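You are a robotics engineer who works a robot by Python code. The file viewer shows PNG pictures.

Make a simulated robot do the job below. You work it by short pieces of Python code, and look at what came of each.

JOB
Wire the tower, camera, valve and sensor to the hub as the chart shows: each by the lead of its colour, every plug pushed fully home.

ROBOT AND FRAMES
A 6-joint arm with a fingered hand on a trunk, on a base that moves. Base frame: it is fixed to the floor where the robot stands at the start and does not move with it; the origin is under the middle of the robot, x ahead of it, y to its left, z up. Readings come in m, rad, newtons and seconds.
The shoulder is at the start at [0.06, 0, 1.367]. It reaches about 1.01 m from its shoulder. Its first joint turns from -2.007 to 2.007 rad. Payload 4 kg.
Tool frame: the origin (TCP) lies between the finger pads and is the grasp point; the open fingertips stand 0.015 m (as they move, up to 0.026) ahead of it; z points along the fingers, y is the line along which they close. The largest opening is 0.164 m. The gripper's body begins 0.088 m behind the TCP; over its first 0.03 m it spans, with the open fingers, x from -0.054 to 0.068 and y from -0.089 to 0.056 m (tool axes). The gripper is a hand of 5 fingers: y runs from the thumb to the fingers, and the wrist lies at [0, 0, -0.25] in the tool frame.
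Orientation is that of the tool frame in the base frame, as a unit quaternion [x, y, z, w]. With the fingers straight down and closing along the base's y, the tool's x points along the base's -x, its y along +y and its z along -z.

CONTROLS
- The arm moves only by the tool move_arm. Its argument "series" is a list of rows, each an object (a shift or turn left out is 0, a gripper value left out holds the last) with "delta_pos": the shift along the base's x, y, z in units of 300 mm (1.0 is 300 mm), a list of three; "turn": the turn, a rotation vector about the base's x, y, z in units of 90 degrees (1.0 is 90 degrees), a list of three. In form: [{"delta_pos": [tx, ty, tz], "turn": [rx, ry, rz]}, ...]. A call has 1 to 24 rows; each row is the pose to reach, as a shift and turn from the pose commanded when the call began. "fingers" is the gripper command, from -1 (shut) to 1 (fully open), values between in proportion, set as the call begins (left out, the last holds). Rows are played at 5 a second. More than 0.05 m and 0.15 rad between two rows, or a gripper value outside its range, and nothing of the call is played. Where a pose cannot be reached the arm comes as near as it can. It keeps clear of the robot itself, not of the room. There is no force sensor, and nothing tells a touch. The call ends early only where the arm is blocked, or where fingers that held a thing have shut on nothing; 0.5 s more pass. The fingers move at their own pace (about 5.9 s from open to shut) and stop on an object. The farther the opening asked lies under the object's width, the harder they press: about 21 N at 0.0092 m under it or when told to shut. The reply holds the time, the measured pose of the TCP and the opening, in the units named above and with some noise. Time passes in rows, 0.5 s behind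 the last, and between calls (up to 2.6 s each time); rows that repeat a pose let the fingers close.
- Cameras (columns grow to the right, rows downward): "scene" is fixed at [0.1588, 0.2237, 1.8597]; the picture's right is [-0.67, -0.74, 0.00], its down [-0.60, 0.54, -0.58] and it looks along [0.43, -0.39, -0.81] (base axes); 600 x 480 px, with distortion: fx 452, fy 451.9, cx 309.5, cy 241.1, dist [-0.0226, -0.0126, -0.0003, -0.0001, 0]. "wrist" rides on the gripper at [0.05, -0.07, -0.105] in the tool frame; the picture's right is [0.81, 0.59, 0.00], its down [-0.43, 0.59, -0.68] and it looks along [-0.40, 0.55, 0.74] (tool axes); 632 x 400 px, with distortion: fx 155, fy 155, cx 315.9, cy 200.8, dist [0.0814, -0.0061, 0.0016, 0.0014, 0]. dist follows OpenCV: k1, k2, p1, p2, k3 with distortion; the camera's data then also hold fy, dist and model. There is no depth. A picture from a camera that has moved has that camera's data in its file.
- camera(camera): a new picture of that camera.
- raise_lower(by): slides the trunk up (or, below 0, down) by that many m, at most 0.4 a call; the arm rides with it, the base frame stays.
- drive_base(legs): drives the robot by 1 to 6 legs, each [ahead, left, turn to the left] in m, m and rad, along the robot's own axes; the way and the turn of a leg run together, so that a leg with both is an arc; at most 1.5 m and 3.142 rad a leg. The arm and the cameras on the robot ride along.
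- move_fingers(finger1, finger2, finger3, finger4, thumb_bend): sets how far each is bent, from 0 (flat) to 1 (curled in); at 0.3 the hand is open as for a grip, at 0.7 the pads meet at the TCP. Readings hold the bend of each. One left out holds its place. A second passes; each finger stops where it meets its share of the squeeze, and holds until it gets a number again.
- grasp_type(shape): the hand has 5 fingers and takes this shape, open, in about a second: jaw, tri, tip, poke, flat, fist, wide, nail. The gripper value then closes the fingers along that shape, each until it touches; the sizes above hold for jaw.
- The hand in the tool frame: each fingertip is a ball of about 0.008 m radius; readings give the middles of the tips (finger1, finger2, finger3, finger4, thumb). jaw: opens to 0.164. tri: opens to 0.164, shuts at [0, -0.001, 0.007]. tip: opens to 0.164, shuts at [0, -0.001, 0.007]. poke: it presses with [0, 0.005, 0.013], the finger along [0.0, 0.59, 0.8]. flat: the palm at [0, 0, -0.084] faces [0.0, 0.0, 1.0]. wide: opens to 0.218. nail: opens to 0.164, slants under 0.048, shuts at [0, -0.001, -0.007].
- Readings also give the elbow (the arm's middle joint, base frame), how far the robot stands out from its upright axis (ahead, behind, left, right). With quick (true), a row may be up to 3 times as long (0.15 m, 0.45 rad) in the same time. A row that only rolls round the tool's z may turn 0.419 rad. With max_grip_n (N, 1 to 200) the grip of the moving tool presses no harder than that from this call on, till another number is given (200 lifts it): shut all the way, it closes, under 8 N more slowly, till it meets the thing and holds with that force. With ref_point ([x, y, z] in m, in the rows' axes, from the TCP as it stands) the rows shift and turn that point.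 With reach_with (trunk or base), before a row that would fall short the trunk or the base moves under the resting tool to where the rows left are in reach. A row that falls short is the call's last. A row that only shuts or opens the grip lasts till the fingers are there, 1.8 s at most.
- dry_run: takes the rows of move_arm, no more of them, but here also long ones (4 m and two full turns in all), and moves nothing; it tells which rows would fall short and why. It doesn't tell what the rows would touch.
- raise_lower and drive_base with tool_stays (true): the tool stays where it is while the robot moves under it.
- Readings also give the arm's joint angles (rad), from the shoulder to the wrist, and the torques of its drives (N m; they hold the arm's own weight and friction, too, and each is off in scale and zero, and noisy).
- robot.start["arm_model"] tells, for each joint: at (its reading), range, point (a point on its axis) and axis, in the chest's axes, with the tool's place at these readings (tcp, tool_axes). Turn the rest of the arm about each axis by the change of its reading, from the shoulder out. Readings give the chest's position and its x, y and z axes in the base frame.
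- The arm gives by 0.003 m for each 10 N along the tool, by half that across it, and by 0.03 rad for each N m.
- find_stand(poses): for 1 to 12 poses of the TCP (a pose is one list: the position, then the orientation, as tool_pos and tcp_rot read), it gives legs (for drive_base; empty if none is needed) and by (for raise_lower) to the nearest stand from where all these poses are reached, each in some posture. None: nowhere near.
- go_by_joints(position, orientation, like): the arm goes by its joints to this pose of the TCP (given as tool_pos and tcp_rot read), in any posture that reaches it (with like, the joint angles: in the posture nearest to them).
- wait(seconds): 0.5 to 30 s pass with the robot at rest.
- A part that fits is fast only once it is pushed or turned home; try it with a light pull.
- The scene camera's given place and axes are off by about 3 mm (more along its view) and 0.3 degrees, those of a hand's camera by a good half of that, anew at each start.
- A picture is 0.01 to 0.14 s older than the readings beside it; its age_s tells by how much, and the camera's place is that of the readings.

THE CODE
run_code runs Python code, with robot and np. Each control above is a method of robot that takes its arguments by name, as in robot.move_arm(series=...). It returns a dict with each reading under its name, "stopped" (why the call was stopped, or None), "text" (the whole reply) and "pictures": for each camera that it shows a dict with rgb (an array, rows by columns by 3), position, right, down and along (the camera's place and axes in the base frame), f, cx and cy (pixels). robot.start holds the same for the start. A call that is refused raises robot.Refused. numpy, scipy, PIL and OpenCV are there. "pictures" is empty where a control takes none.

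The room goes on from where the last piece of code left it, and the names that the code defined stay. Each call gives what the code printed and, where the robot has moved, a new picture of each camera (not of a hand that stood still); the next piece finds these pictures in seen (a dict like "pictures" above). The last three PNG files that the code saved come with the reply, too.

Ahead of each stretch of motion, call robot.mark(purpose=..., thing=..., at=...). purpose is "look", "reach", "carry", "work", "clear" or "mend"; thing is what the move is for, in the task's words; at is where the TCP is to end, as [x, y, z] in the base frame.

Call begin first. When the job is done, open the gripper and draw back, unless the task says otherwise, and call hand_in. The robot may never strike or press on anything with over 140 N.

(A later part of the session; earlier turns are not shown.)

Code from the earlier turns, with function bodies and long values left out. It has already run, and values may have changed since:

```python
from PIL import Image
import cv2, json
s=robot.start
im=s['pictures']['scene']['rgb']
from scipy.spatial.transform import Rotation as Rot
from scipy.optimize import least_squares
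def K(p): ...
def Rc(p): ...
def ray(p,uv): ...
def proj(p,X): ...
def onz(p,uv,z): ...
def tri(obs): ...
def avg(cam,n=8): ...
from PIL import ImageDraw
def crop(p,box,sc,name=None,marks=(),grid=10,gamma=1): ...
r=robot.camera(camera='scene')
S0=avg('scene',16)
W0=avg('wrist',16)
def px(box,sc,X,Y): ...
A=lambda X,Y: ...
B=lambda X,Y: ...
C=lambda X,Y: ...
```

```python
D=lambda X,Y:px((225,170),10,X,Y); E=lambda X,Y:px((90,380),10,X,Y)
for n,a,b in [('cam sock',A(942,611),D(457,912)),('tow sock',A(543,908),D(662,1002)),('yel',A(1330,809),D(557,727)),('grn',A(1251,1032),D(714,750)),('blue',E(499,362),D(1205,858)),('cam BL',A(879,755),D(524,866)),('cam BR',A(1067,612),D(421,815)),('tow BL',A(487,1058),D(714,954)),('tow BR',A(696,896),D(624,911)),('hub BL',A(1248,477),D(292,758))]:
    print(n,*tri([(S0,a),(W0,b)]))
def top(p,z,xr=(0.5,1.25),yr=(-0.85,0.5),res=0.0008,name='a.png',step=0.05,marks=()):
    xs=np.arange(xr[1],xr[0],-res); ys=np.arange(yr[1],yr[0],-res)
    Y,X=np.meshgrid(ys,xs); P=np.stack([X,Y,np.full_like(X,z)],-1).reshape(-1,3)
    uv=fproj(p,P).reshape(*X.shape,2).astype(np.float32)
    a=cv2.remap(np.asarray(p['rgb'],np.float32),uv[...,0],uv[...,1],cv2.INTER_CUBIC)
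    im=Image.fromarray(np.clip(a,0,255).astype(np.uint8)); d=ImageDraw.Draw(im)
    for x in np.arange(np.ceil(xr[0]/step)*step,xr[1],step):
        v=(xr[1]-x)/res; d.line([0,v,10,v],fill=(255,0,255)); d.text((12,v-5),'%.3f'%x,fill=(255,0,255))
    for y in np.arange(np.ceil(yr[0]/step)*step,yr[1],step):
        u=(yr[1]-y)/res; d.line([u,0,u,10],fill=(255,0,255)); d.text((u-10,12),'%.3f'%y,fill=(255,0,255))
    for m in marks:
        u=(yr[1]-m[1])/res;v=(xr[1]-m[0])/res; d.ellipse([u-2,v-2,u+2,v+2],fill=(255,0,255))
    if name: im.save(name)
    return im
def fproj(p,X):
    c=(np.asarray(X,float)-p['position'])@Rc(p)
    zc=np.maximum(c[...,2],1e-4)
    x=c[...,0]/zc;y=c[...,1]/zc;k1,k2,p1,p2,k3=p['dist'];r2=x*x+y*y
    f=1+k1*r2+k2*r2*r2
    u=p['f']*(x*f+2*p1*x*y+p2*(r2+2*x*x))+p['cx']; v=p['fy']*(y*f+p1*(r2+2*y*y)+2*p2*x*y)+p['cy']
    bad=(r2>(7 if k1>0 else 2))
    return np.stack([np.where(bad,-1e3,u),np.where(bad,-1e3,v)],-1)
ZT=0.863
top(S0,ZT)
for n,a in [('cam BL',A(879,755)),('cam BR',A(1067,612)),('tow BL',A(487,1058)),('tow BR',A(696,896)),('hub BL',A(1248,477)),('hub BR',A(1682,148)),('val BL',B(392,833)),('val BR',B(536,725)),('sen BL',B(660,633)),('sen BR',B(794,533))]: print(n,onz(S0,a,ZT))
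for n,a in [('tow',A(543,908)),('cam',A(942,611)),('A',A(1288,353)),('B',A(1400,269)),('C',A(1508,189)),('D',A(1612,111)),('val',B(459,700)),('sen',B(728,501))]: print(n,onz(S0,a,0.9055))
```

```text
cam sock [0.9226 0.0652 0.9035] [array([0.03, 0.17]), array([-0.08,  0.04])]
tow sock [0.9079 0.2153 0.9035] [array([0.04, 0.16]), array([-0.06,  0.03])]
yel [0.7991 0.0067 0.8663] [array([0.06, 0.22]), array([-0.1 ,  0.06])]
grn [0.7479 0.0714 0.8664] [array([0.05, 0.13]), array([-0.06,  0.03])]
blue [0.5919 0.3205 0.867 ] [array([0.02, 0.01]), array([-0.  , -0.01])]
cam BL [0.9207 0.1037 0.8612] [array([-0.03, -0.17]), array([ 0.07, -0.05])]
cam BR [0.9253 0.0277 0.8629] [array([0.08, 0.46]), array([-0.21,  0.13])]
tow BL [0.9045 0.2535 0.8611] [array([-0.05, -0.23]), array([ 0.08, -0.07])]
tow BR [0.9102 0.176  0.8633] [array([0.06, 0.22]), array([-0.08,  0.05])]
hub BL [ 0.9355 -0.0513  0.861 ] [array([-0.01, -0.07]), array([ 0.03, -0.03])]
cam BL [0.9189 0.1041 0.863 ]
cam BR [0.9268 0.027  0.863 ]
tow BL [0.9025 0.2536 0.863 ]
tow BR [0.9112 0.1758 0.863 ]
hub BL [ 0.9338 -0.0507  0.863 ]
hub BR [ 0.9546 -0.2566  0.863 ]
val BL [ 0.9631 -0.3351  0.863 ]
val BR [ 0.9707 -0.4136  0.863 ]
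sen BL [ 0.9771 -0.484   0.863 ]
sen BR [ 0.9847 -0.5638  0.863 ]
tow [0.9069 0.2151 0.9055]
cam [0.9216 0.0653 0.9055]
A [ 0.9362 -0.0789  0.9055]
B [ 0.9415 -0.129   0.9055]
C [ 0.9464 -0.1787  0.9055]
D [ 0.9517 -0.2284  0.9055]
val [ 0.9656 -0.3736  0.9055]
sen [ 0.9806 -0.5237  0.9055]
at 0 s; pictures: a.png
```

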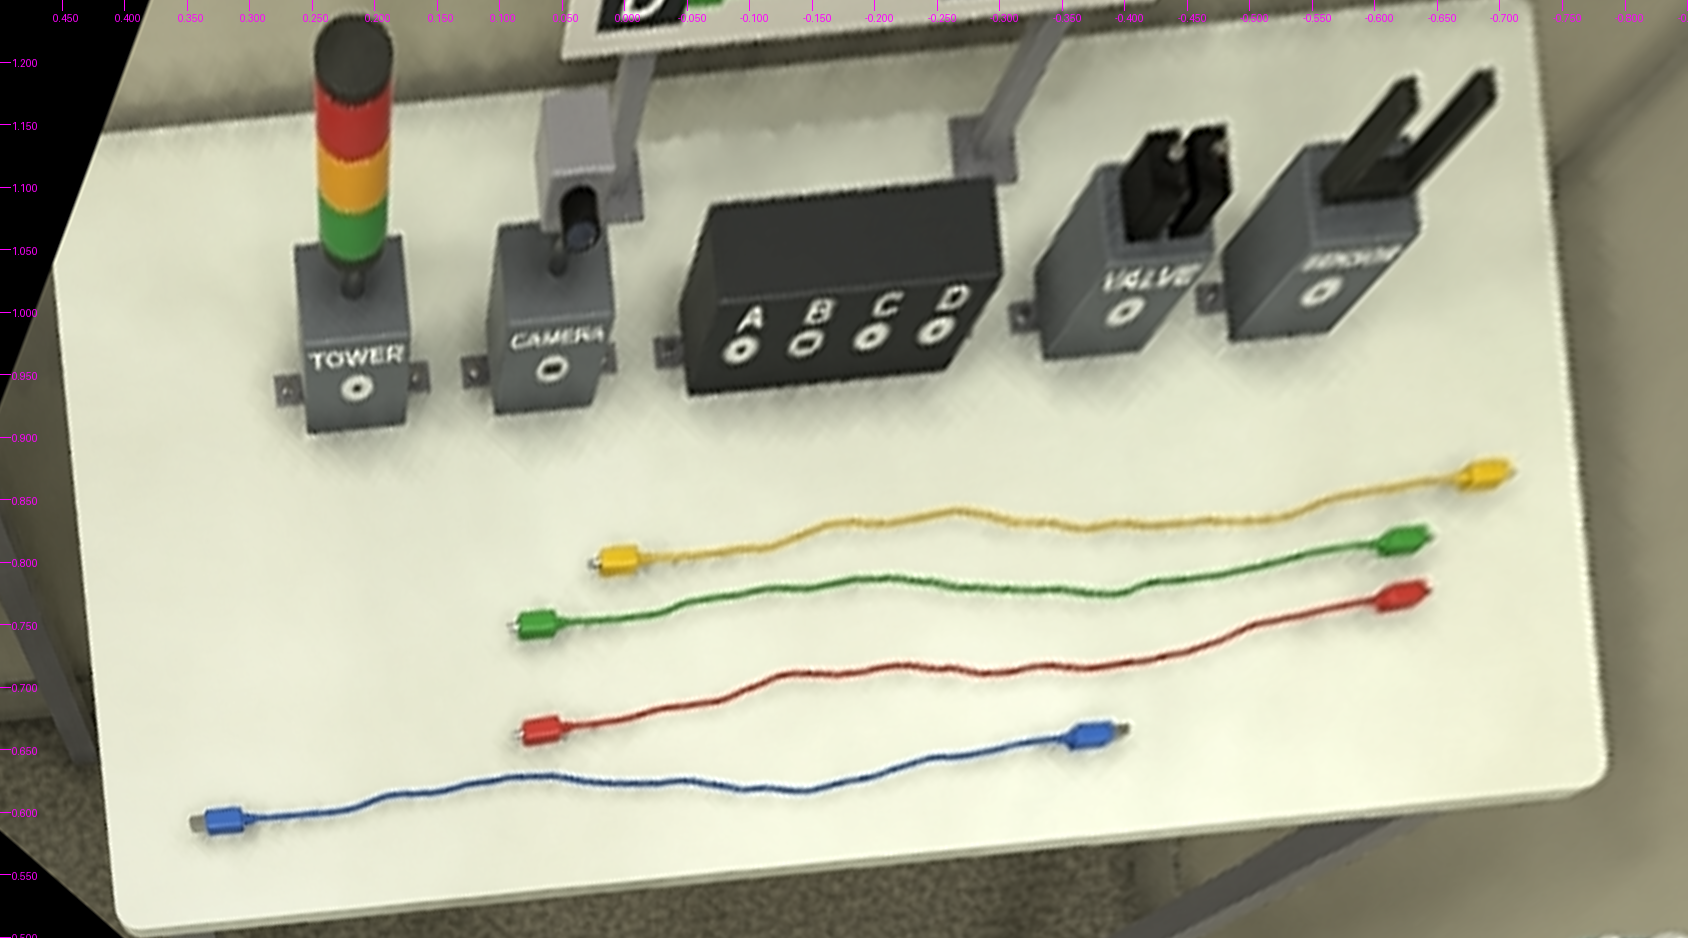

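```python
crop(S0,(450,120,600,280),8,'a.png'); crop(W0,(130,30,500,350),4,'b.png',grid=20)
def pose(r): return np.array(r['tool_pos']),Rot.from_quat(r['tcp_rot']).as_matrix()
p0,R0=pose(robot.start)
print(R0.T@(W0['position']-p0), R0.T@Rc(W0))
import inspect
print([m for m in dir(robot) if not m.startswith('_')])
```

```text
[ 0.0515 -0.069  -0.103 ] [[ 0.809  -0.4326 -0.3978]
 [ 0.5878  0.5928  0.5505]
 [-0.0023 -0.6791  0.734 ]]
['Refused', 'start']
at 0 s; pictures: a.png, b.png
```

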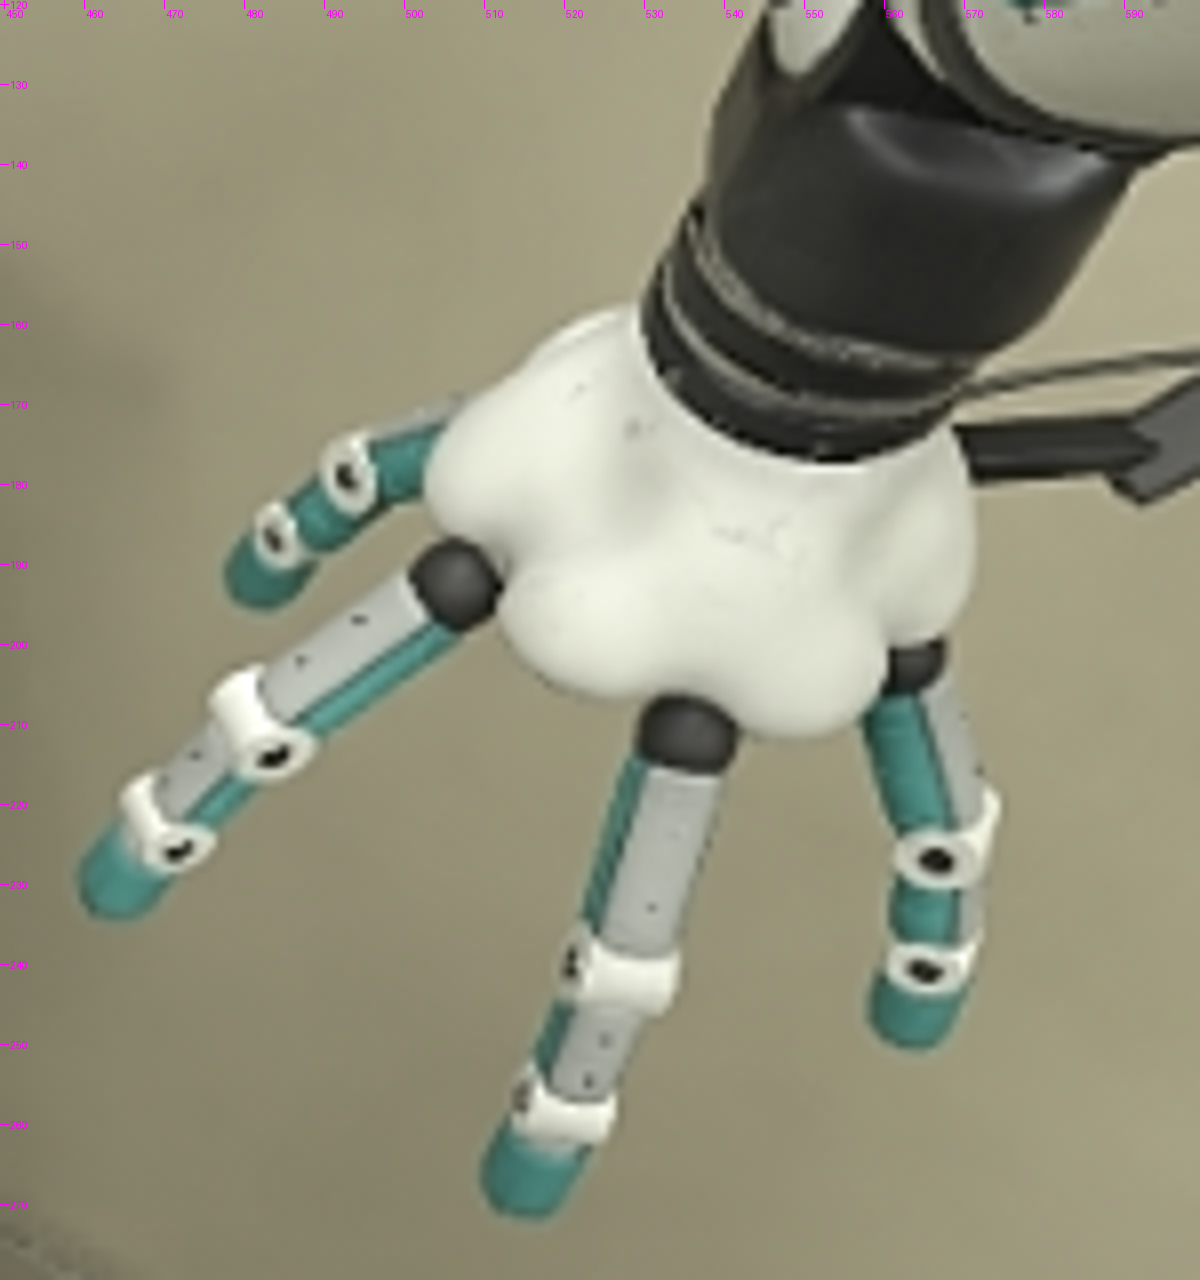

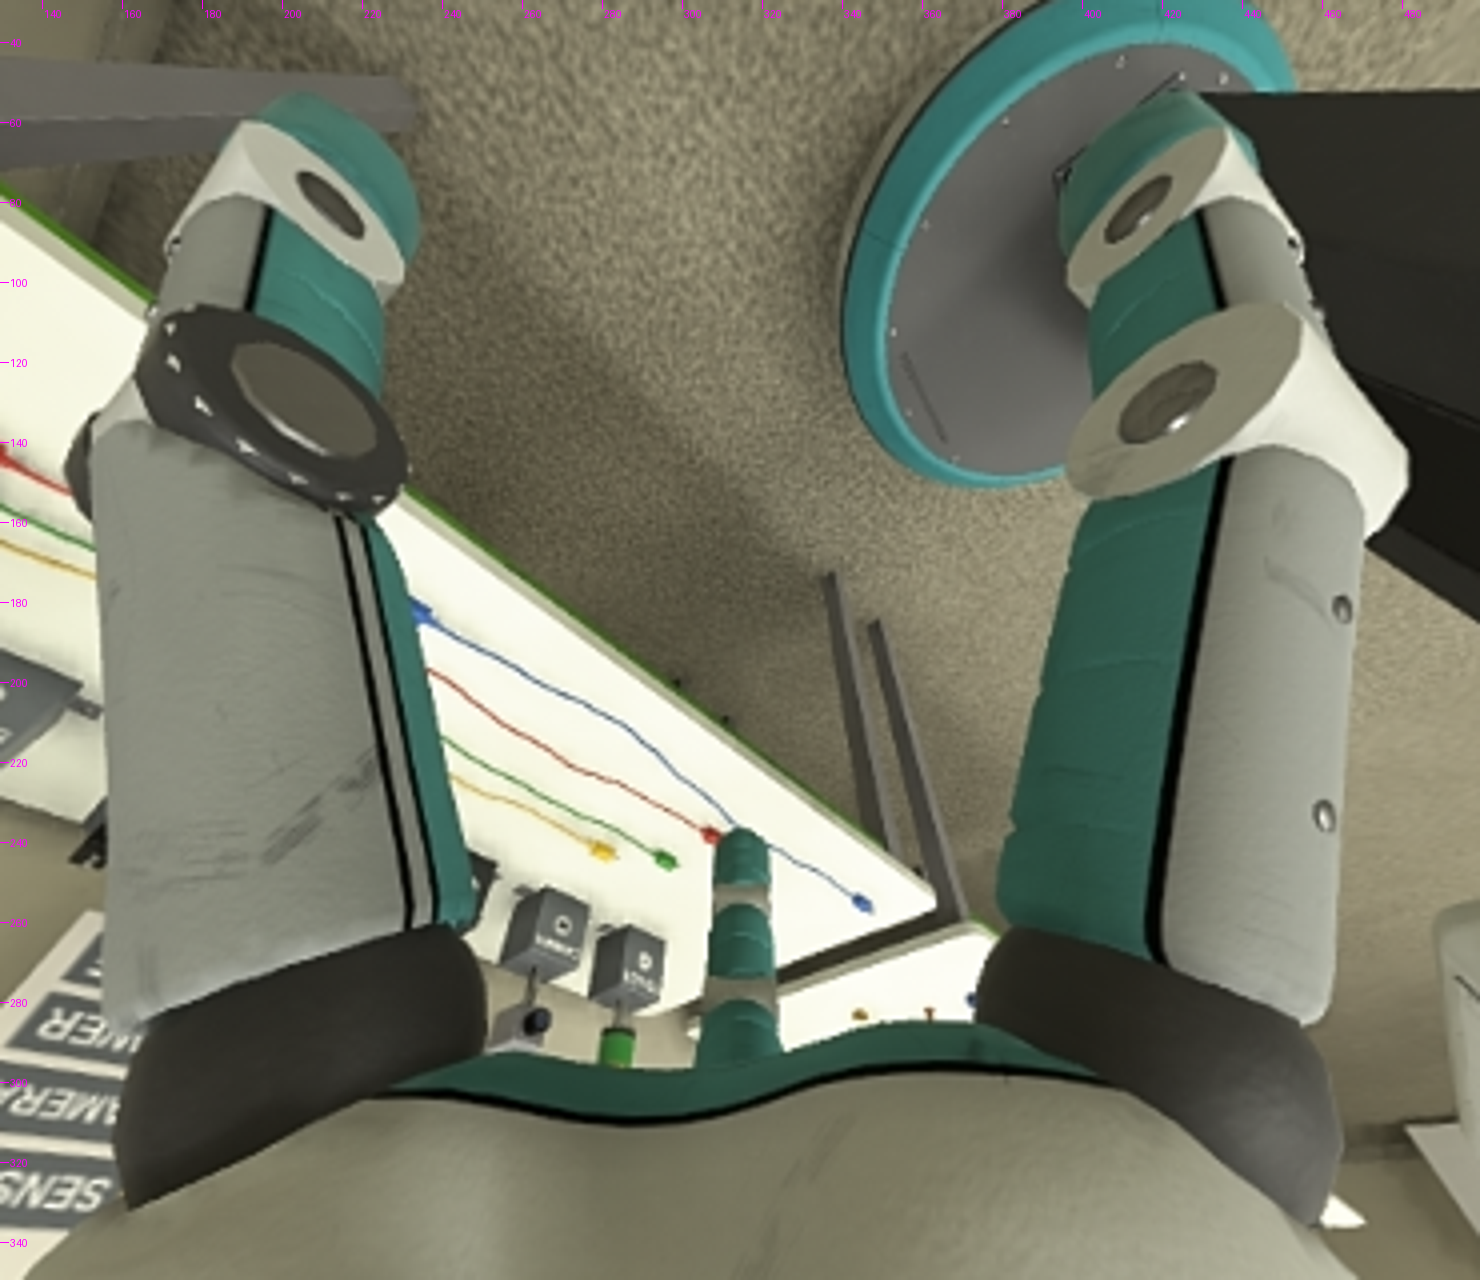

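```python
CAMP=R0.T@(W0['position']-p0); CAMR=R0.T@Rc(W0)
ANG=np.radians([-18,54,126,198,270])
def fpt(i,r,z,h=0):
    a=ANG[i]; return np.array([r*np.cos(a)-h*np.sin(a),r*np.sin(a)+h*np.cos(a),z])
F=lambda X,Y:px((450,120),8,X,Y); G=lambda X,Y:px((130,30),4,X,Y)
def fit(obs):
    f=lambda v:np.concatenate([fproj(p,p0+R0@fpt(i,v[0],v[1],sg*v[2]))-uv for p,i,sg,uv in obs])
    s=least_squares(f,[.07,-.03,.01]); return s.x,s.fun
print('PIP',fit([(W0,0,-1,G(1170,402)),(S0,0,1,F(936,858)),(S0,2,-1,F(272,755)),(S0,3,-1,F(347,475))]))
print('DIP',fit([(W0,0,-1,G(1138,209)),(S0,0,1,F(925,969)),(S0,2,-1,F(178,849)),(S0,3,-1,F(274,537))]))
print('MCP',fit([(W0,0,0,G(1150,1060)),(S0,1,0,F(688,735)),(S0,2,0,F(457,583))]))
for t in robot.start['fingertips']: print(fproj(S0,p0+R0@t),fproj(W0,p0+R0@t))
print(F(915,1010),F(528,1175),F(118,878),F(263,570))
am=robot.start['arm_model']; P=np.array(am['point']); print(np.linalg.norm(P[3]-P[1]),np.linalg.norm(P[5]-P[3]))
# tall things
for n,uv,yy in [('lamp top',A(185,432),0.215+.0035),('lens',A(842,395),0.065)]:
    for z in (0.95,1.0,1.05,1.1,1.15): print(n,onz(S0,uv,z))
print(tri([(S0,A(842,395)),(W0,D(402,1150))]))
```

```text
PIP (array([ 0.0751, -0.0505,  0.0117]), array([ 0.3617,  0.6271, -0.9413,  0.902 , -0.1379,  0.7632, -2.318 , -0.0666]))
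DIP (array([ 0.0859, -0.02  ,  0.0109]), array([ 0.2911,  0.2472, -1.1571, -0.0423,  0.1387,  0.1437, -1.6226, -0.4931]))
MCP (array([ 0.0473, -0.0881,  0.01  ]), array([-0.4024,  0.6248, -1.8517,  1.4246, -2.4222,  1.0859]))
[560.392  245.7587] [408.3497  81.3777]
[513.4383 267.0083] [400.7934 209.7495]
[463.1118 230.2715] [314.8673 243.8376]
[481.2993 192.8959] [229.3432 209.2198]
[537.1514 201.0036] [216.4258  82.7309]
[563.875 245.75 ] [515.5   266.375] [464.25 229.25] [482.375 190.75 ]
0.3548909128168824 0.4061366518796352
lamp top [1.1121 0.2179 0.95  ]
lamp top [1.0597 0.2183 1.    ]
lamp top [1.0073 0.2186 1.05  ]
lamp top [0.9549 0.2189 1.1   ]
lamp top [0.9025 0.2192 1.15  ]
lens [0.9823 0.0521 0.95  ]
lens [0.937  0.0615 1.    ]
lens [0.8918 0.071  1.05  ]
lens [0.8465 0.0804 1.1   ]
lens [0.8012 0.0898 1.15  ]
(array([0.9194, 0.0649, 1.0208]), [array([-0.05, -0.46]), array([ 0.21, -0.18])])
at 0 s; pictures: none, as the robot has not moved
```

```python
AT=np.array(am['at']);RNG=np.array(am['range']);PT=np.array(am['point']);AX=np.array(am['axis'])
TA=np.array(am['tool_axes']).T
def fk(q,chest):
    R=np.eye(3);t=np.zeros(3)
    for i in range(7):
        if i==2: continue
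        Ri=Rot.from_rotvec(AX[i]/np.linalg.norm(AX[i])*(q[i]-AT[i])).as_matrix()
        t=t+R@(PT[i]-Ri@PT[i]);R=R@Ri
    return chest+R@np.array(am['tcp'])+t,R@TA
IDX=[0,1,3,4,5,6]
def ik(p,R,chest,q0):
    def full(v): q=np.zeros(7);q[IDX]=v;return q
    def f(v):
        pp,RR=fk(full(v),chest); return np.r_[pp-p,0.3*Rot.from_matrix(RR@R.T).as_rotvec()]
    s=least_squares(f,np.array(q0)[IDX]); return full(s.x),np.linalg.norm(s.fun)
def Rz(a): return Rot.from_rotvec([0,0,a]).as_matrix()
def Rtool(yaw,th,front):
    f=np.array([1.,0,0]);u=np.array([0,0,1.])
    z=np.sin(th)*f-np.cos(th)*u; e=np.cos(th)*f+np.sin(th)*u
    return Rz(yaw)@np.array([e,np.cross(z,e),z]).T@Rz(-front)
rad=np.radians
SOCK={'tower':[.9069,.2151],'camera':[.9216,.0653],'A':[.9362,-.0789],'B':[.9415,-.129],'C':[.9464,-.1787],'D':[.9517,-.2284],'valve':[.9656,-.3736],'sensor':[.9806,-.5237]}
PL={'yL':(.799,.0067,95),'yR':(.865,-.68,-82),'gL':(.748,.071,95),'gR':(.812,-.615,-80),'rL':(.662,.068,99),'rR':(.769,-.613,-78),'bL':(.592,.32,95),'bR':(.659,-.369,-81)}
for front,q7 in ((234,-2.6),(18,1.1)):
  for chest in ([.2,-.2,1.366],):
    print(front,chest)
    for n,(x,y,a) in list(PL.items())+[(k,(v[0]-.02,v[1],5.7)) for k,v in SOCK.items()]:
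        q,e=ik(np.array([x,y,.88 if n in PL else .915]),Rtool(rad(a),rad(50),rad(front)),np.array(chest),[0,1.2,1.4,-rad(a),-.6,q7])
        print(n,q,round(e,4),'OUT' if np.any((q<RNG[:,0]-1e-6)|(q>RNG[:,1]+1e-6)) else '')
```

```text
234 [0.2, -0.2, 1.366]
Traceback (most recent call last):
  File "code7", line 29, in <module>
    q,e=ik(np.array([x,y,.88 if n in PL else .915]),Rtool(rad(a),rad(50),rad(front)),np.array(chest),[0,1.2,1.4,-rad(a),-.6,q7])
        ~~^^^^^^^^^^^^^^^^^^^^^^^^^^^^^^^^^^^^^^^^^^^^^^^^^^^^^^^^^^^^^^^^^^^^^^^^^^^^^^^^^^^^^^^^^^^^^^^^^^^^^^^^^^^^^^^^^^^^^^
  File "code7", line 16, in ik
    s=least_squares(f,np.array(q0)[IDX]); return full(s.x),np.linalg.norm(s.fun)
                      ~~~~~~~~~~~~^^^^^
IndexError: index 6 is out of bounds for axis 0 with size 6
at 0 s; pictures: none, as the robot has not moved
```

```python
for front,q7 in ((234,-2.6),(18,1.1)):
  for chest in ([.2,-.2,1.366],):
    print(front,chest)
    for n,(x,y,a) in list(PL.items())+[(k,(v[0]-.02,v[1],5.7)) for k,v in SOCK.items()]:
        q,e=ik(np.array([x,y,.88 if n in PL else .915]),Rtool(rad(a),rad(50),rad(front)),np.array(chest),[0,1.2,0,1.4,-rad(a),-.6,q7])
        print(n,q,round(e,4),'OUT' if np.any((q<RNG[:,0]-1e-6)|(q>RNG[:,1]+1e-6)) else '')
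```

```text
234 [0.2, -0.2, 1.366]
yL [-0.0277  1.3869  0.      1.3292 -1.9525 -0.9687 -1.9895] 0.0 
yR [ 0.4657  1.5966  0.      0.824   1.724  -0.6909 -3.5334] 0.0 OUT
gL [-0.1565  1.3264  0.      1.5074 -1.7575 -0.8914 -2.1139] 0.0 
gR [ 0.412   1.4037  0.      1.284   1.4171 -0.7015 -3.1153] 0.0 OUT
rL [-0.1792  1.2627  0.      1.7479 -1.6585 -0.8773 -2.3424] 0.0 
rR [ 0.4488  1.3384  0.      1.47    1.2047 -0.706  -2.9239] 0.0 
bL [-0.7554  1.2932  0.      1.6198 -1.0864 -0.7476 -2.2482] 0.0 
bR [-0.0532  1.2347  0.      1.9435  1.4367 -0.8765 -2.4665] 0.0 
tower [-0.736   1.3495  0.      1.2663  1.1381 -0.5248 -3.15  ] 0.0 OUT
camera [-0.4986  1.2364  0.      1.5747  0.5749 -0.5784 -2.7453] 0.0 
A [-0.2147  1.1973  0.      1.7031  0.1487 -0.6332 -2.5591] 0.0 
B [-0.1088  1.1948  0.      1.7125  0.0115 -0.6379 -2.5163] 0.0 
C [-0.0038  1.1968  0.      1.7055 -0.1243 -0.6343 -2.4745] 0.0 
D [ 0.0991  1.2042  0.      1.6798 -0.2631 -0.6213 -2.4262] 0.0 
valve [ 0.3716  1.2592  0.      1.5081 -0.7158 -0.5586 -2.1943] 0.0 
sensor [ 0.5919  1.4036  0.      1.1368 -1.3248 -0.5278 -1.7144] 0.0 
18 [0.2, -0.2, 1.366]
yL [-0.0277  1.3868  0.      1.3294 -1.9524 -0.9687  1.7804] 0.0 
yR [ 0.4657  1.5966  0.      0.8239  1.7242 -0.6909  0.2363] 0.0 
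gL [-0.1566  1.3262  0.      1.5075 -1.7574 -0.8913  1.656 ] 0.0 
gR [ 0.412   1.4036  0.      1.2839  1.4172 -0.7015  0.6544] 0.0 
rL [-0.1793  1.2625  0.      1.7481 -1.6584 -0.8773  1.4275] 0.0 
rR [ 0.4488  1.3383  0.      1.47    1.2048 -0.7059  0.8458] 0.0 
bL [-0.7555  1.2931  0.      1.6199 -1.0864 -0.7475  1.5217] 0.0 
bR [-0.0531  1.2345  0.      1.9435  1.4367 -0.8764  1.3033] 0.0 
tower [-0.736   1.3495  0.      1.2662  1.1382 -0.5247  0.6197] 0.0 
camera [-0.4986  1.2364  0.      1.5746  0.575  -0.5783  1.0245] 0.0 
A [-0.2147  1.1973  0.      1.7031  0.1488 -0.633   1.2108] 0.0 
B [-0.1089  1.1947  0.      1.7125  0.0115 -0.6378  1.2536] 0.0 
C [-0.0038  1.1967  0.      1.7055 -0.1243 -0.6342  1.2954] 0.0 
D [ 0.0991  1.2041  0.      1.6798 -0.2631 -0.6212  1.3437] 0.0 
valve [ 0.3716  1.2592  0.      1.5081 -0.7158 -0.5585  1.5757] 0.0 
sensor [ 0.5919  1.4036  0.      1.1368 -1.3248 -0.5277  2.0556] 0.0
at 0 s; pictures: none, as the robot has not moved
```

```python
print('wall',onz(S0,(420,262),0),onz(S0,(550,345),0))
def show(r):
    for k in('stopped','time','tool_pos','tcp_rot','gripper_width','bend','fingertips','joint angles','joint torques','robot x, y, heading','chest position'): print(k,r.get(k))
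robot.mark(purpose='reach',thing='left plug of the yellow lead',at=[0.80,0.0,0.88])
r=robot.drive_base(legs=[[0.2,-0.2,0]]); show(r)
r=robot.move_fingers(finger3=0.6,finger4=1.0,thumb_bend=0.6); show(r); print(r['text'])
```

```text
wall [ 0.6942 -0.9926  0.    ] [ 0.0281 -1.0802  0.    ]
stopped None
time 2.1
tool_pos [0.4831, -0.5866, 1.214]
tcp_rot [0.0, 1.0, -0.001, 0.0]
gripper_width 0.1642
bend [0.3, 0.3, 0.3, 0.3, 0.3]
fingertips [[0.0848, -0.0285, 0.0076], [0.0531, 0.0733, 0.0072], [-0.0534, 0.0735, 0.0068], [-0.085, -0.0278, 0.0077], [-0.0002, -0.0897, 0.0067]]
joint angles [1.047, 0.229, 0.0, 2.061, 0.0, 0.852, -2.618]
joint torques [-0.77, -14.32, 0.16, -8.84, 0.0, 0.01, 0.1]
robot x, y, heading [0.201, -0.2005, -0.001]
chest position [0.1987, -0.1989, 1.3657]
stopped None
time 4.0
tool_pos [0.4856, -0.5872, 1.215]
tcp_rot [0.0, 1.0, 0.0, -0.001]
gripper_width 0.0707
bend [0.3, 0.3, 0.58, 0.61, 0.6]
fingertips [[0.0848, -0.0285, 0.0076], [0.0531, 0.0733, 0.0072], [-0.0175, 0.0245, 0.0084], [-0.0243, -0.0075, 0.0068], [0.0, -0.0275, 0.0069]]
joint angles [1.047, 0.227, 0.0, 2.061, 0.0, 0.853, -2.618]
joint torques [0.01, -15.26, 0.05, -8.88, 0.05, 0.07, 0.06]
robot x, y, heading [0.2012, -0.2007, -0.001]
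chest position [0.2008, -0.2006, 1.3657]
time: 4.0
tool_pos: [0.4856, -0.5872, 1.215]
tcp_rot: [0.0, 1.0, 0.0, -0.001]
gripper_width: 0.0707
shape: fingers
bend: [0.3, 0.3, 0.58, 0.61, 0.6]
fingertips: [[0.0848, -0.0285, 0.0076], [0.0531, 0.0733, 0.0072], [-0.0175, 0.0245, 0.0084], [-0.0243, -0.0075, 0.0068], [0.0, -0.0275, 0.0069]]
joint angles: [1.047, 0.227, 0.0, 2.061, 0.0, 0.853, -2.618]
joint torques: [0.01, -15.26, 0.05, -8.88, 0.05, 0.07, 0.06]
elbow: [0.3216, -0.3009, 1.6994]
trunk travel left (down, up): [-0.895, 0.095]
robot x, y, heading: [0.2012, -0.2007, -0.001]
stands out: [0.35, 0.346, 0.314, 0.484]
chest position: [0.2008, -0.2006, 1.3657]
chest axes: [[1.0, -0.0001, -0.0004], [0.0001, 1.0, 0.0004], [0.0004, -0.0004, 1.0]]
at 4 s; pictures: scene, wrist
```

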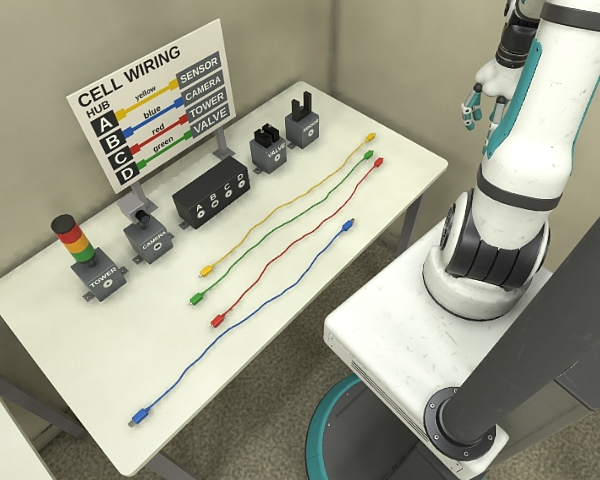

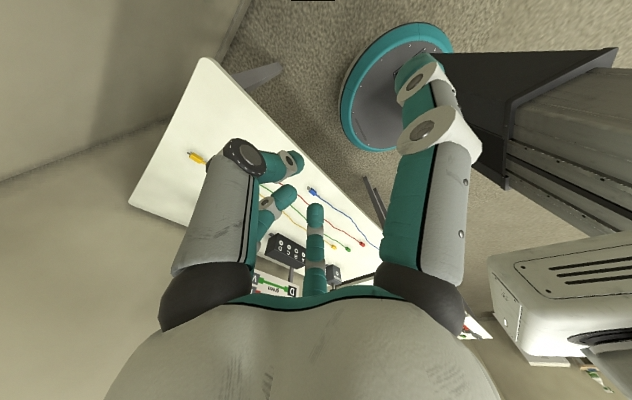

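```python
r=robot.wait(seconds=0.5); show(r)
S1=avg('scene',8); W1=avg('wrist',8); W1['r']=r
crop(S1,(440,40,540,160),10,'a.png'); crop(W1,(170,110,400,320),6,'b.png',grid=20)
p1,R1=pose(r); print(R1.T@(W1['position']-p1), R1.T@Rc(W1))
```

```text
stopped None
time 4.5
tool_pos [0.4857, -0.5872, 1.215]
tcp_rot [0.0, 1.0, 0.0, -0.001]
gripper_width 0.0707
bend [0.3, 0.3, 0.6, 0.73, 0.6]
fingertips [[0.0848, -0.0285, 0.0076], [0.0531, 0.0733, 0.0072], [-0.0179, 0.0231, 0.0075], [-0.0072, -0.0024, -0.0008], [0.0, -0.0275, 0.0069]]
joint angles [1.047, 0.227, 0.0, 2.061, 0.0, 0.853, -2.618]
joint torques [-0.42, -14.86, 0.41, -8.85, 0.06, 0.08, 0.0]
robot x, y, heading [0.2012, -0.2007, -0.001]
chest position [0.2008, -0.2006, 1.3657]
[ 0.0526 -0.0709 -0.1041] [[ 0.8094 -0.4323 -0.3974]
 [ 0.5872  0.5957  0.5481]
 [-0.0003 -0.677   0.736 ]]
at 5 s; pictures: scene, wrist, a.png, b.png
```

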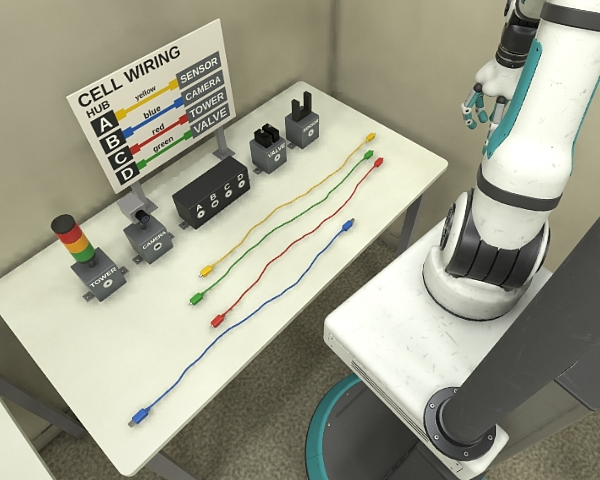

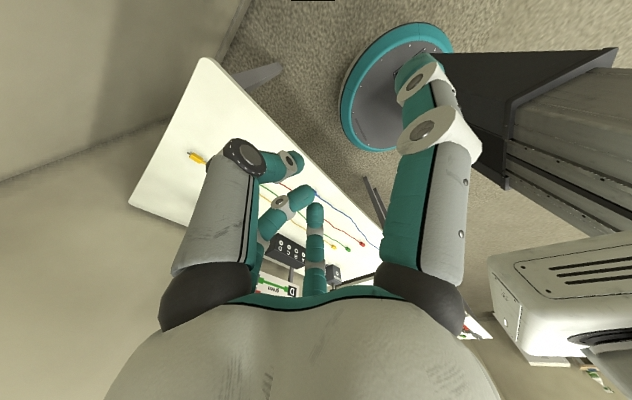

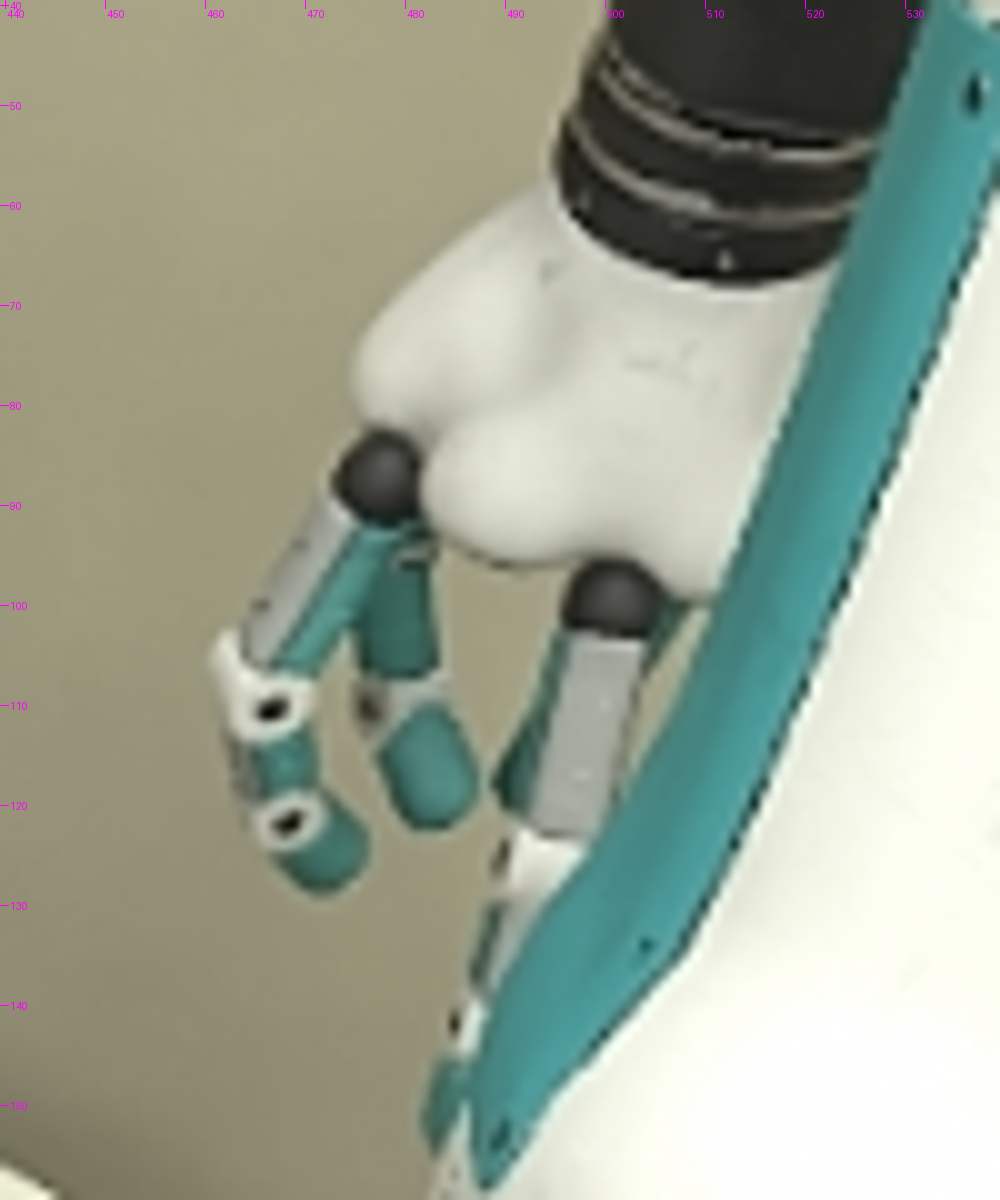

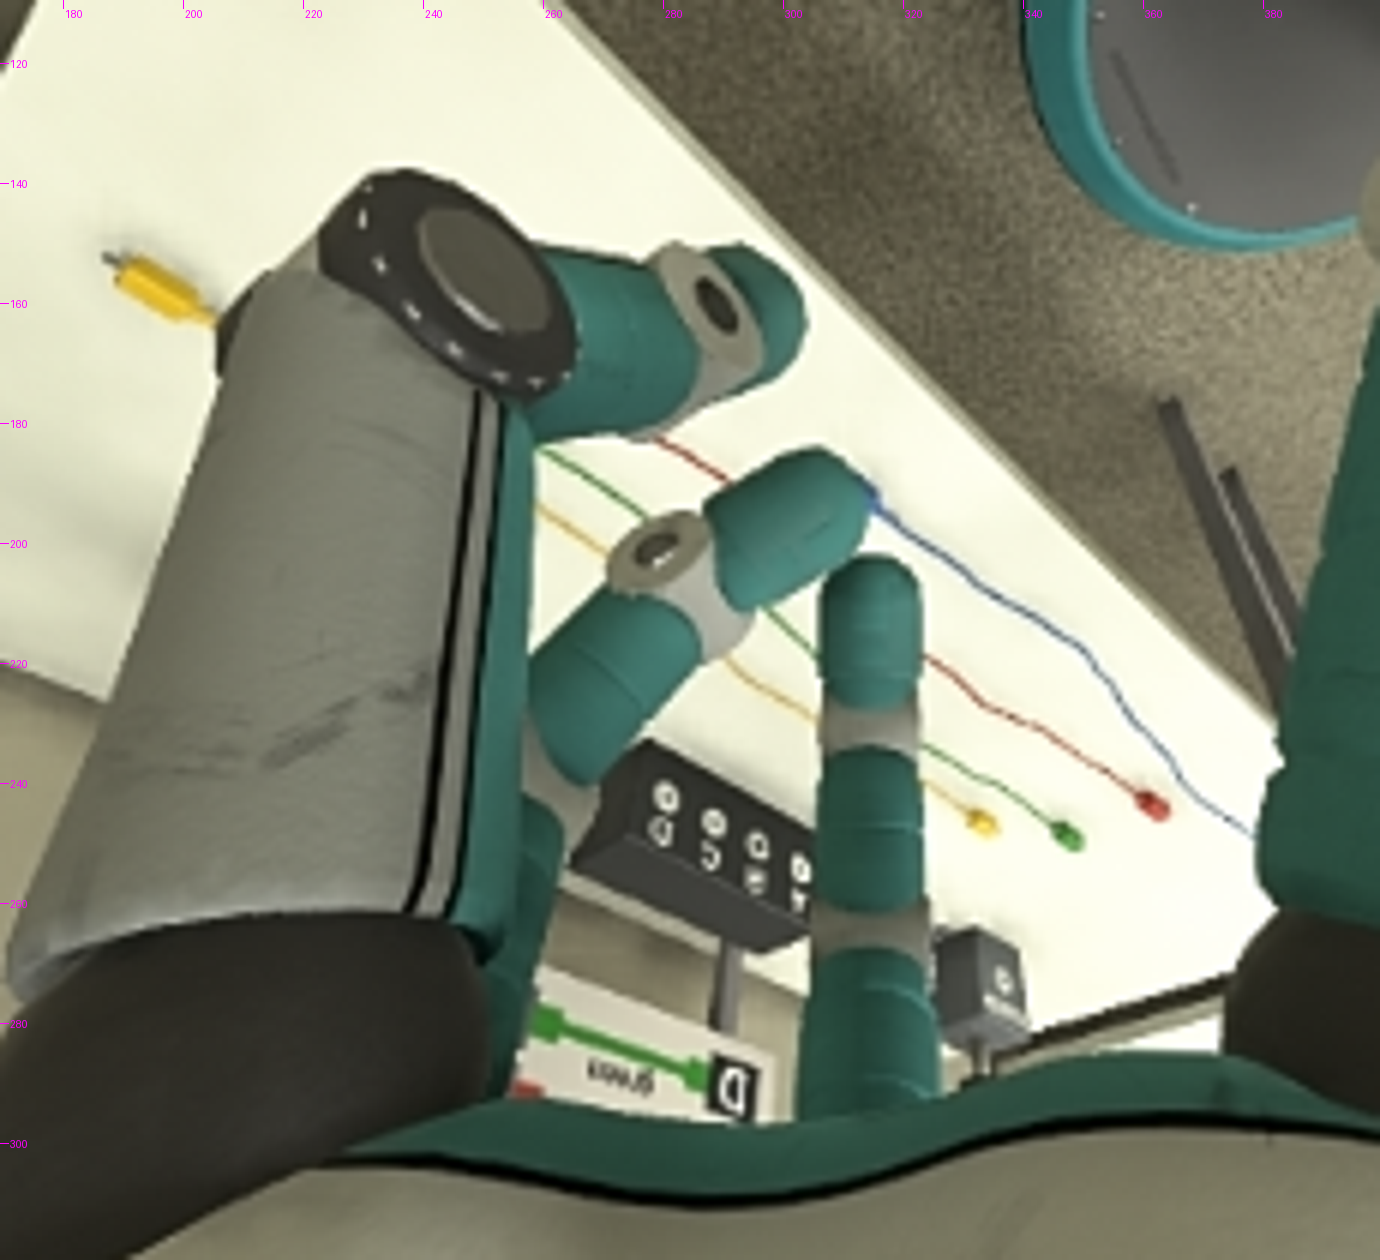

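```python
FR=rad(18);TH=rad(50)
chest=np.array(r['chest position']); q=np.array(r['joint angles'])
print(fk(q,chest)[0], W1['position'],W0['position'],W1['position']-W0['position'], seen['wrist']['position'])
def Q(R): return Rot.from_matrix(R).as_quat().tolist()
Rg=Rtool(rad(95),TH,FR); ph=np.array([0.802,-0.035,0.975])
q1,e=ik(ph,Rg,chest,[0,1.2,0,1.4,-1.7,-.8,1.6]); print(q1,e)
for t in np.linspace(0,1,11):
    pp,RR=fk(q+(q1-q)*t,chest); print(round(t,1),pp,RR[:,2])
```

```text
[ 0.4843 -0.5878  1.2149] [ 0.4333 -0.6581  1.3192] [ 0.2334 -0.457   1.3171] [ 0.1999 -0.2011  0.0021] [ 0.4333 -0.6581  1.3192]
[ 0.046   1.1461  0.      1.515  -2.0427 -1.0209  1.8242] 1.4946904592039357e-12
0.0 [ 0.4843 -0.5878  1.2149] [ 0.0008 -0.0009 -1.    ]
0.1 [ 0.532  -0.6311  1.1958] [-0.0083 -0.2025 -0.9792]
0.2 [ 0.6031 -0.6567  1.1818] [ 0.0776 -0.3636 -0.9283]
0.3 [ 0.6906 -0.6545  1.1688] [ 0.2364 -0.4434 -0.8646]
0.4 [ 0.7829 -0.6181  1.1531] [ 0.4261 -0.416  -0.8034]
0.5 [ 0.8653 -0.5472  1.1322] [ 0.5936 -0.2774 -0.7554]
0.6 [ 0.9237 -0.4477  1.1052] [ 0.6871 -0.0493 -0.7249]
0.7 [ 0.9475 -0.3316  1.0732] [ 0.6686  0.2247 -0.7089]
0.8 [ 0.9323 -0.2141  1.0384] [ 0.5235  0.4879 -0.6985]
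0.9 [ 0.8806 -0.111   1.0045] [ 0.2652  0.6825 -0.6811]
1.0 [ 0.802 -0.035  0.975] [-0.0668  0.7631 -0.6428]
at 5 s; pictures: none, as the robot has not moved
```

```python
ph=np.array([0.76,-0.07,1.03])
q1,e=ik(ph,Rg,chest,[0,1.2,0,1.4,-1.7,-.8,1.6]); print(q1,e)
for t in np.linspace(0,1,11):
    pp,RR=fk(q+(q1-q)*t,chest); print(round(t,1),pp,[ (pp+RR@np.array(v)).round(2) for v in r['fingertips'][:2]])
r=robot.go_by_joints(position=ph.tolist(),orientation=Q(Rg),like=q1.tolist()); show(r)
LOG=[]
def snap(r,tag,n=6):
    w=avg('wrist',n); w.pop('all'); w['r']={k:v for k,v in r.items() if k!='pictures'}; w['tag']=tag; LOG.append(w)
    p,R=pose(r); print(tag,len(LOG)-1,'cam in tool',R.T@(w['position']-p),Rot.from_matrix(R.T@Rc(w)@CAMR.T).as_rotvec())
    return w
W=snap(r,'yL far'); crop(W,(200,90,440,310),6,'b.png',grid=20)
```

```text
[ 0.1171  0.954   0.      1.7414 -2.0789 -1.0328  1.7714] 2.3208914293418775e-13
0.0 [ 0.4843 -0.5878  1.2149] [array([ 0.4 , -0.62,  1.21]), array([ 0.43, -0.51,  1.21])]
0.1 [ 0.5241 -0.6271  1.1975] [array([ 0.44, -0.64,  1.19]), array([ 0.49, -0.55,  1.17])]
0.2 [ 0.5866 -0.6508  1.1861] [array([ 0.5 , -0.65,  1.17]), array([ 0.56, -0.57,  1.15])]
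0.3 [ 0.6656 -0.649   1.1764] [array([ 0.58, -0.65,  1.14]), array([ 0.66, -0.57,  1.13])]
0.4 [ 0.7499 -0.6153  1.1646] [array([ 0.68, -0.61,  1.11]), array([ 0.76, -0.54,  1.12])]
0.5 [ 0.8257 -0.549   1.1482] [array([ 0.76, -0.53,  1.09]), array([ 0.84, -0.46,  1.12])]
0.6 [ 0.8794 -0.4557  1.1266] [array([ 0.82, -0.42,  1.06]), array([ 0.89, -0.37,  1.12])]
0.7 [ 0.9006 -0.3467  1.1009] [array([ 0.84, -0.3 ,  1.05]), array([ 0.91, -0.26,  1.13])]
0.8 [ 0.885  -0.2364  1.0738] [array([ 0.82, -0.18,  1.05]), array([ 0.9 , -0.16,  1.12])]
0.9 [ 0.835  -0.1401  1.049 ] [array([ 0.77, -0.09,  1.07]), array([ 0.86, -0.08,  1.11])]
1.0 [ 0.76 -0.07  1.03] [array([ 0.7 , -0.02,  1.08]), array([ 0.81, -0.01,  1.08])]
stopped None
time 12.2
tool_pos [0.7592, -0.0696, 1.0294]
tcp_rot [0.5, 0.756, 0.329, -0.264]
gripper_width 0.0707
bend [0.3, 0.3, 0.6, 1.0, 0.6]
fingertips [[0.0862, -0.0285, 0.0059], [0.0531, 0.0733, 0.0072], [-0.0179, 0.0231, 0.0075], [0.0202, 0.0068, -0.0473], [0.0, -0.0275, 0.0069]]
joint angles [0.119, 0.949, 0.0, 1.749, -2.08, -1.03, 1.768]
joint torques [0.21, -23.38, 0.16, -5.59, 0.4, -0.91, 0.07]
robot x, y, heading [0.2012, -0.2007, -0.001]
chest position [0.2025, -0.1988, 1.3654]
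yL far 0 cam in tool [ 0.0506 -0.0696 -0.1045] [ 0.0018  0.0004 -0.0006]
at 12 s; pictures: scene, wrist, b.png
```

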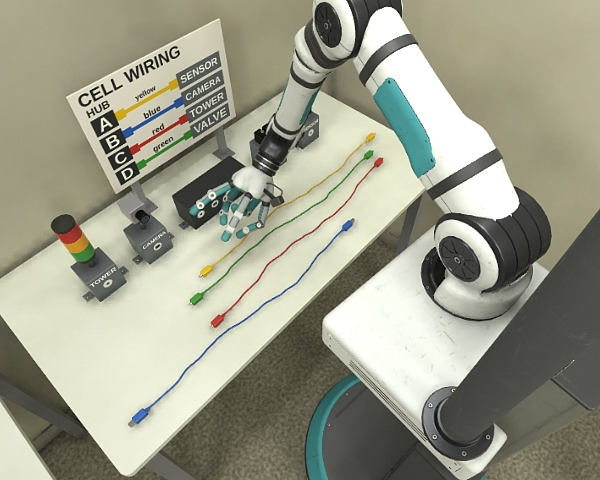

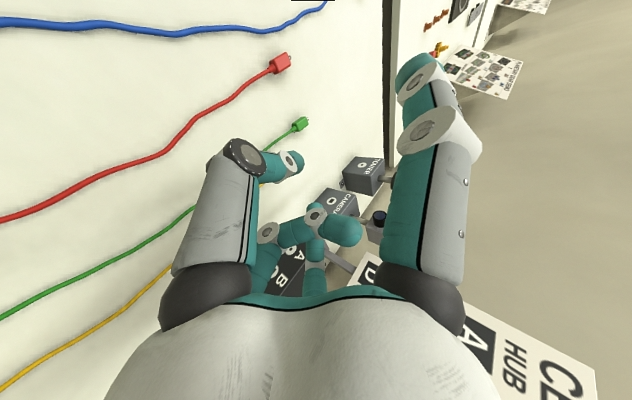

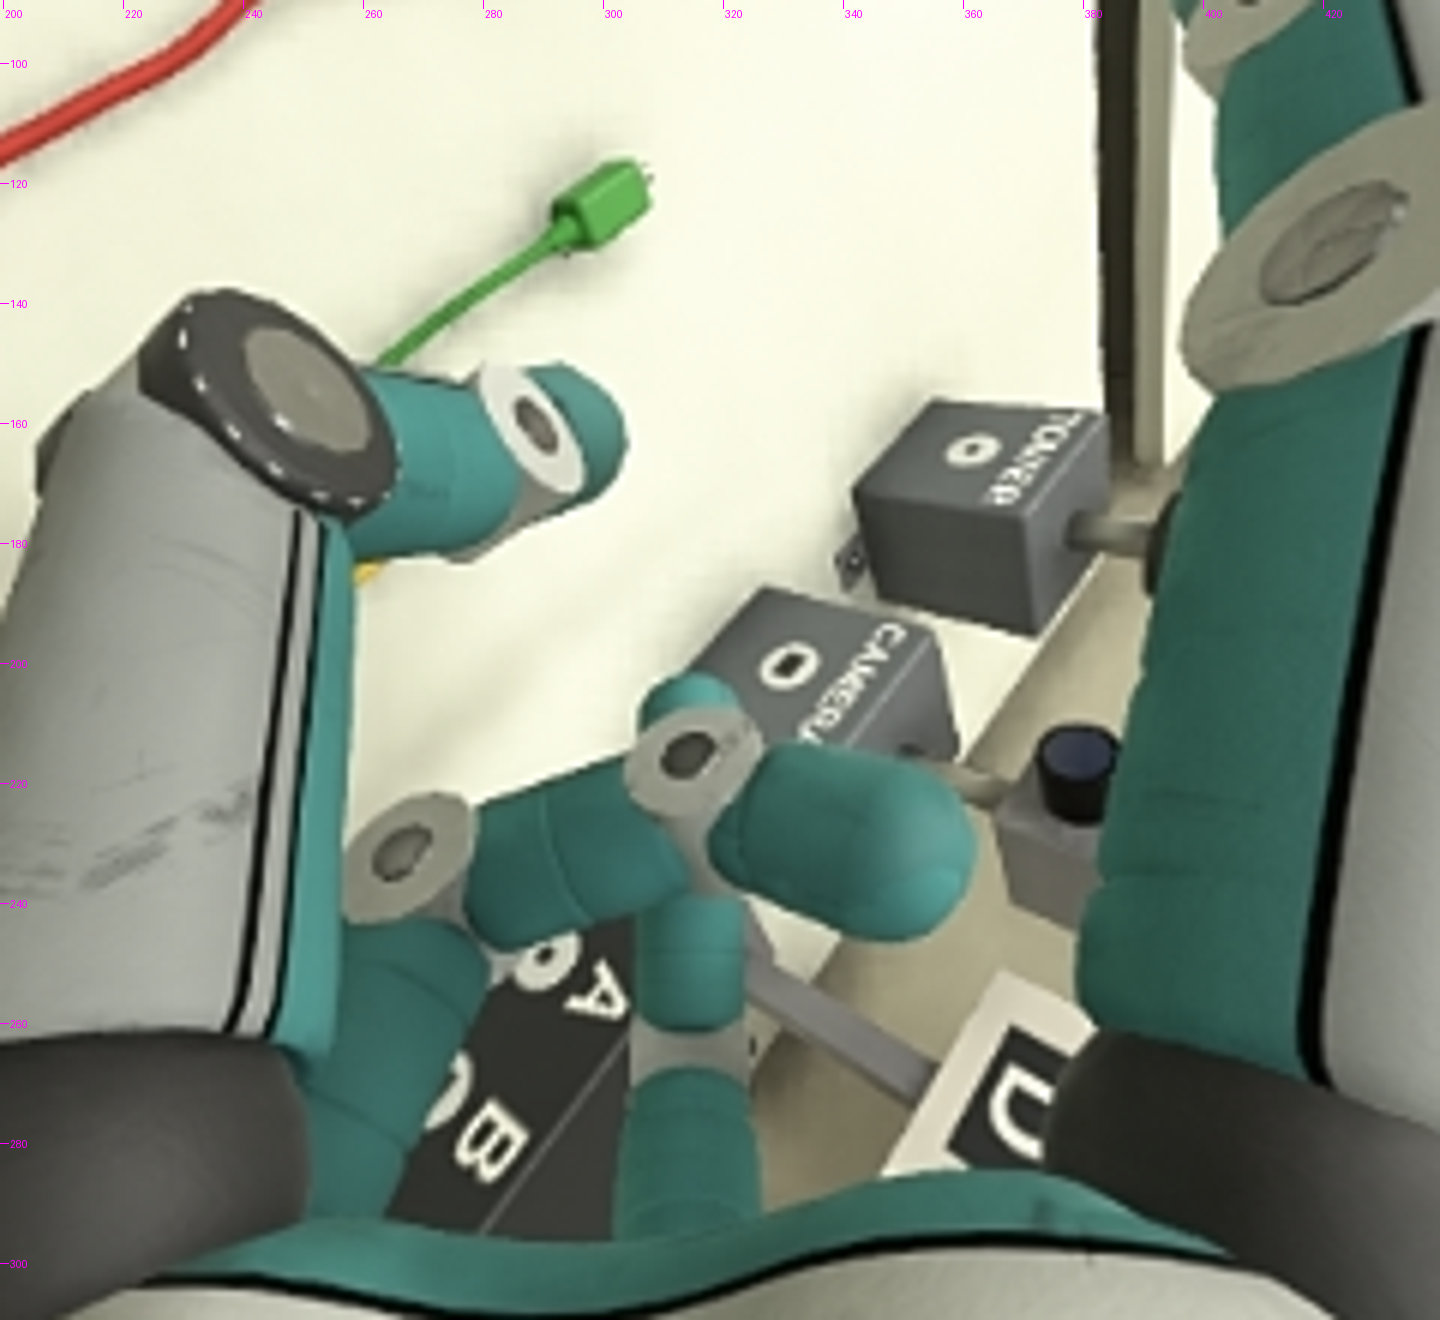

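```python
H=lambda X,Y:px((200,90),6,X,Y)
WT=dict(W); WT['position']=np.array([0.0512,-0.0698,-0.104]); WT['right'],WT['down'],WT['along']=CAMR.T
def planept(uv,i,h):
    d=ray(WT,uv);n=np.array([-np.sin(ANG[i]),np.cos(ANG[i]),0]);o=WT['position'];X=o+d*(h-o@n)/(d@n)
    return X@np.array([np.cos(ANG[i]),np.sin(ANG[i]),0]),X[2]
PINCH=np.array([-0.0056,-0.0018,0.007]); RG0=Rtool(0,TH,FR)
for n,uv,i,h in [('f4 PIP',H(402,852),3,.0115),('f4 DIP',H(688,754),3,.0107),('th PIP',H(308,390),4,.013),('th DIP',H(537,424),4,.012)]:
    rr,zz=planept(uv,i,h); print(n,rr,zz,'fwd,left,up',RG0@(fpt(i,rr,zz)-PINCH))
print('f4 MCP',RG0@(fpt(3,.046,-.09)-PINCH),'cam',RG0@(WT['position']-PINCH))
for n,a,b in [('cam sock',A(942,611),H(790,666)),('tow sock',A(543,908),H(974,451)),('grn',A(1251,1032),H(602,204)),('A',A(1288,353),H(545,957)),('cam BL',A(879,755),H(766,586)),('tow BL',A(487,1058),H(937,399)),('tow BR',A(696,896),H(851,490))]:
    print(n,*tri([(S0,a),(W,b)]))
crop(W,(250,40,330,140),14,'b.png')
```

```text
f4 PIP 0.029908874249356183 -0.04192499430816301 fwd,left,up [-0.0529  0.      0.013 ]
f4 DIP -0.00287178225547154 -0.03617537163144835 fwd,left,up [-0.0274  0.      0.0345]
th PIP 0.06134246106846619 -0.04495241264091616 fwd,left,up [-0.0482  0.0584  0.0234]
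th DIP 0.042610044677890924 -0.019873409050944577 fwd,left,up [-0.0253  0.0405  0.0117]
f4 MCP [-0.1001  0.      0.0316] cam [-0.0638  0.0822  0.0966]
cam sock [0.9192 0.0659 0.9068] [array([0.16, 0.36]), array([0.25, 0.4 ])]
tow sock [0.9047 0.2152 0.9069] [array([0.18, 0.29]), array([0.19, 0.27])]
grn [0.7451 0.0717 0.8705] [array([0.27, 0.16]), array([0.35, 0.34])]
A [ 0.9347 -0.0782  0.9056] [array([0.07, 0.39]), array([0.21, 0.58])]
cam BL [0.9163 0.1045 0.865 ] [array([0.17, 0.27]), array([0.2 , 0.28])]
tow BL [0.9005 0.2536 0.8653] [array([0.05, 0.03]), array([0.05, 0.06])]
tow BR [0.909  0.1759 0.8641] [array([0.21, 0.31]), array([0.21, 0.3 ])]
at 12 s; pictures: b.png
```

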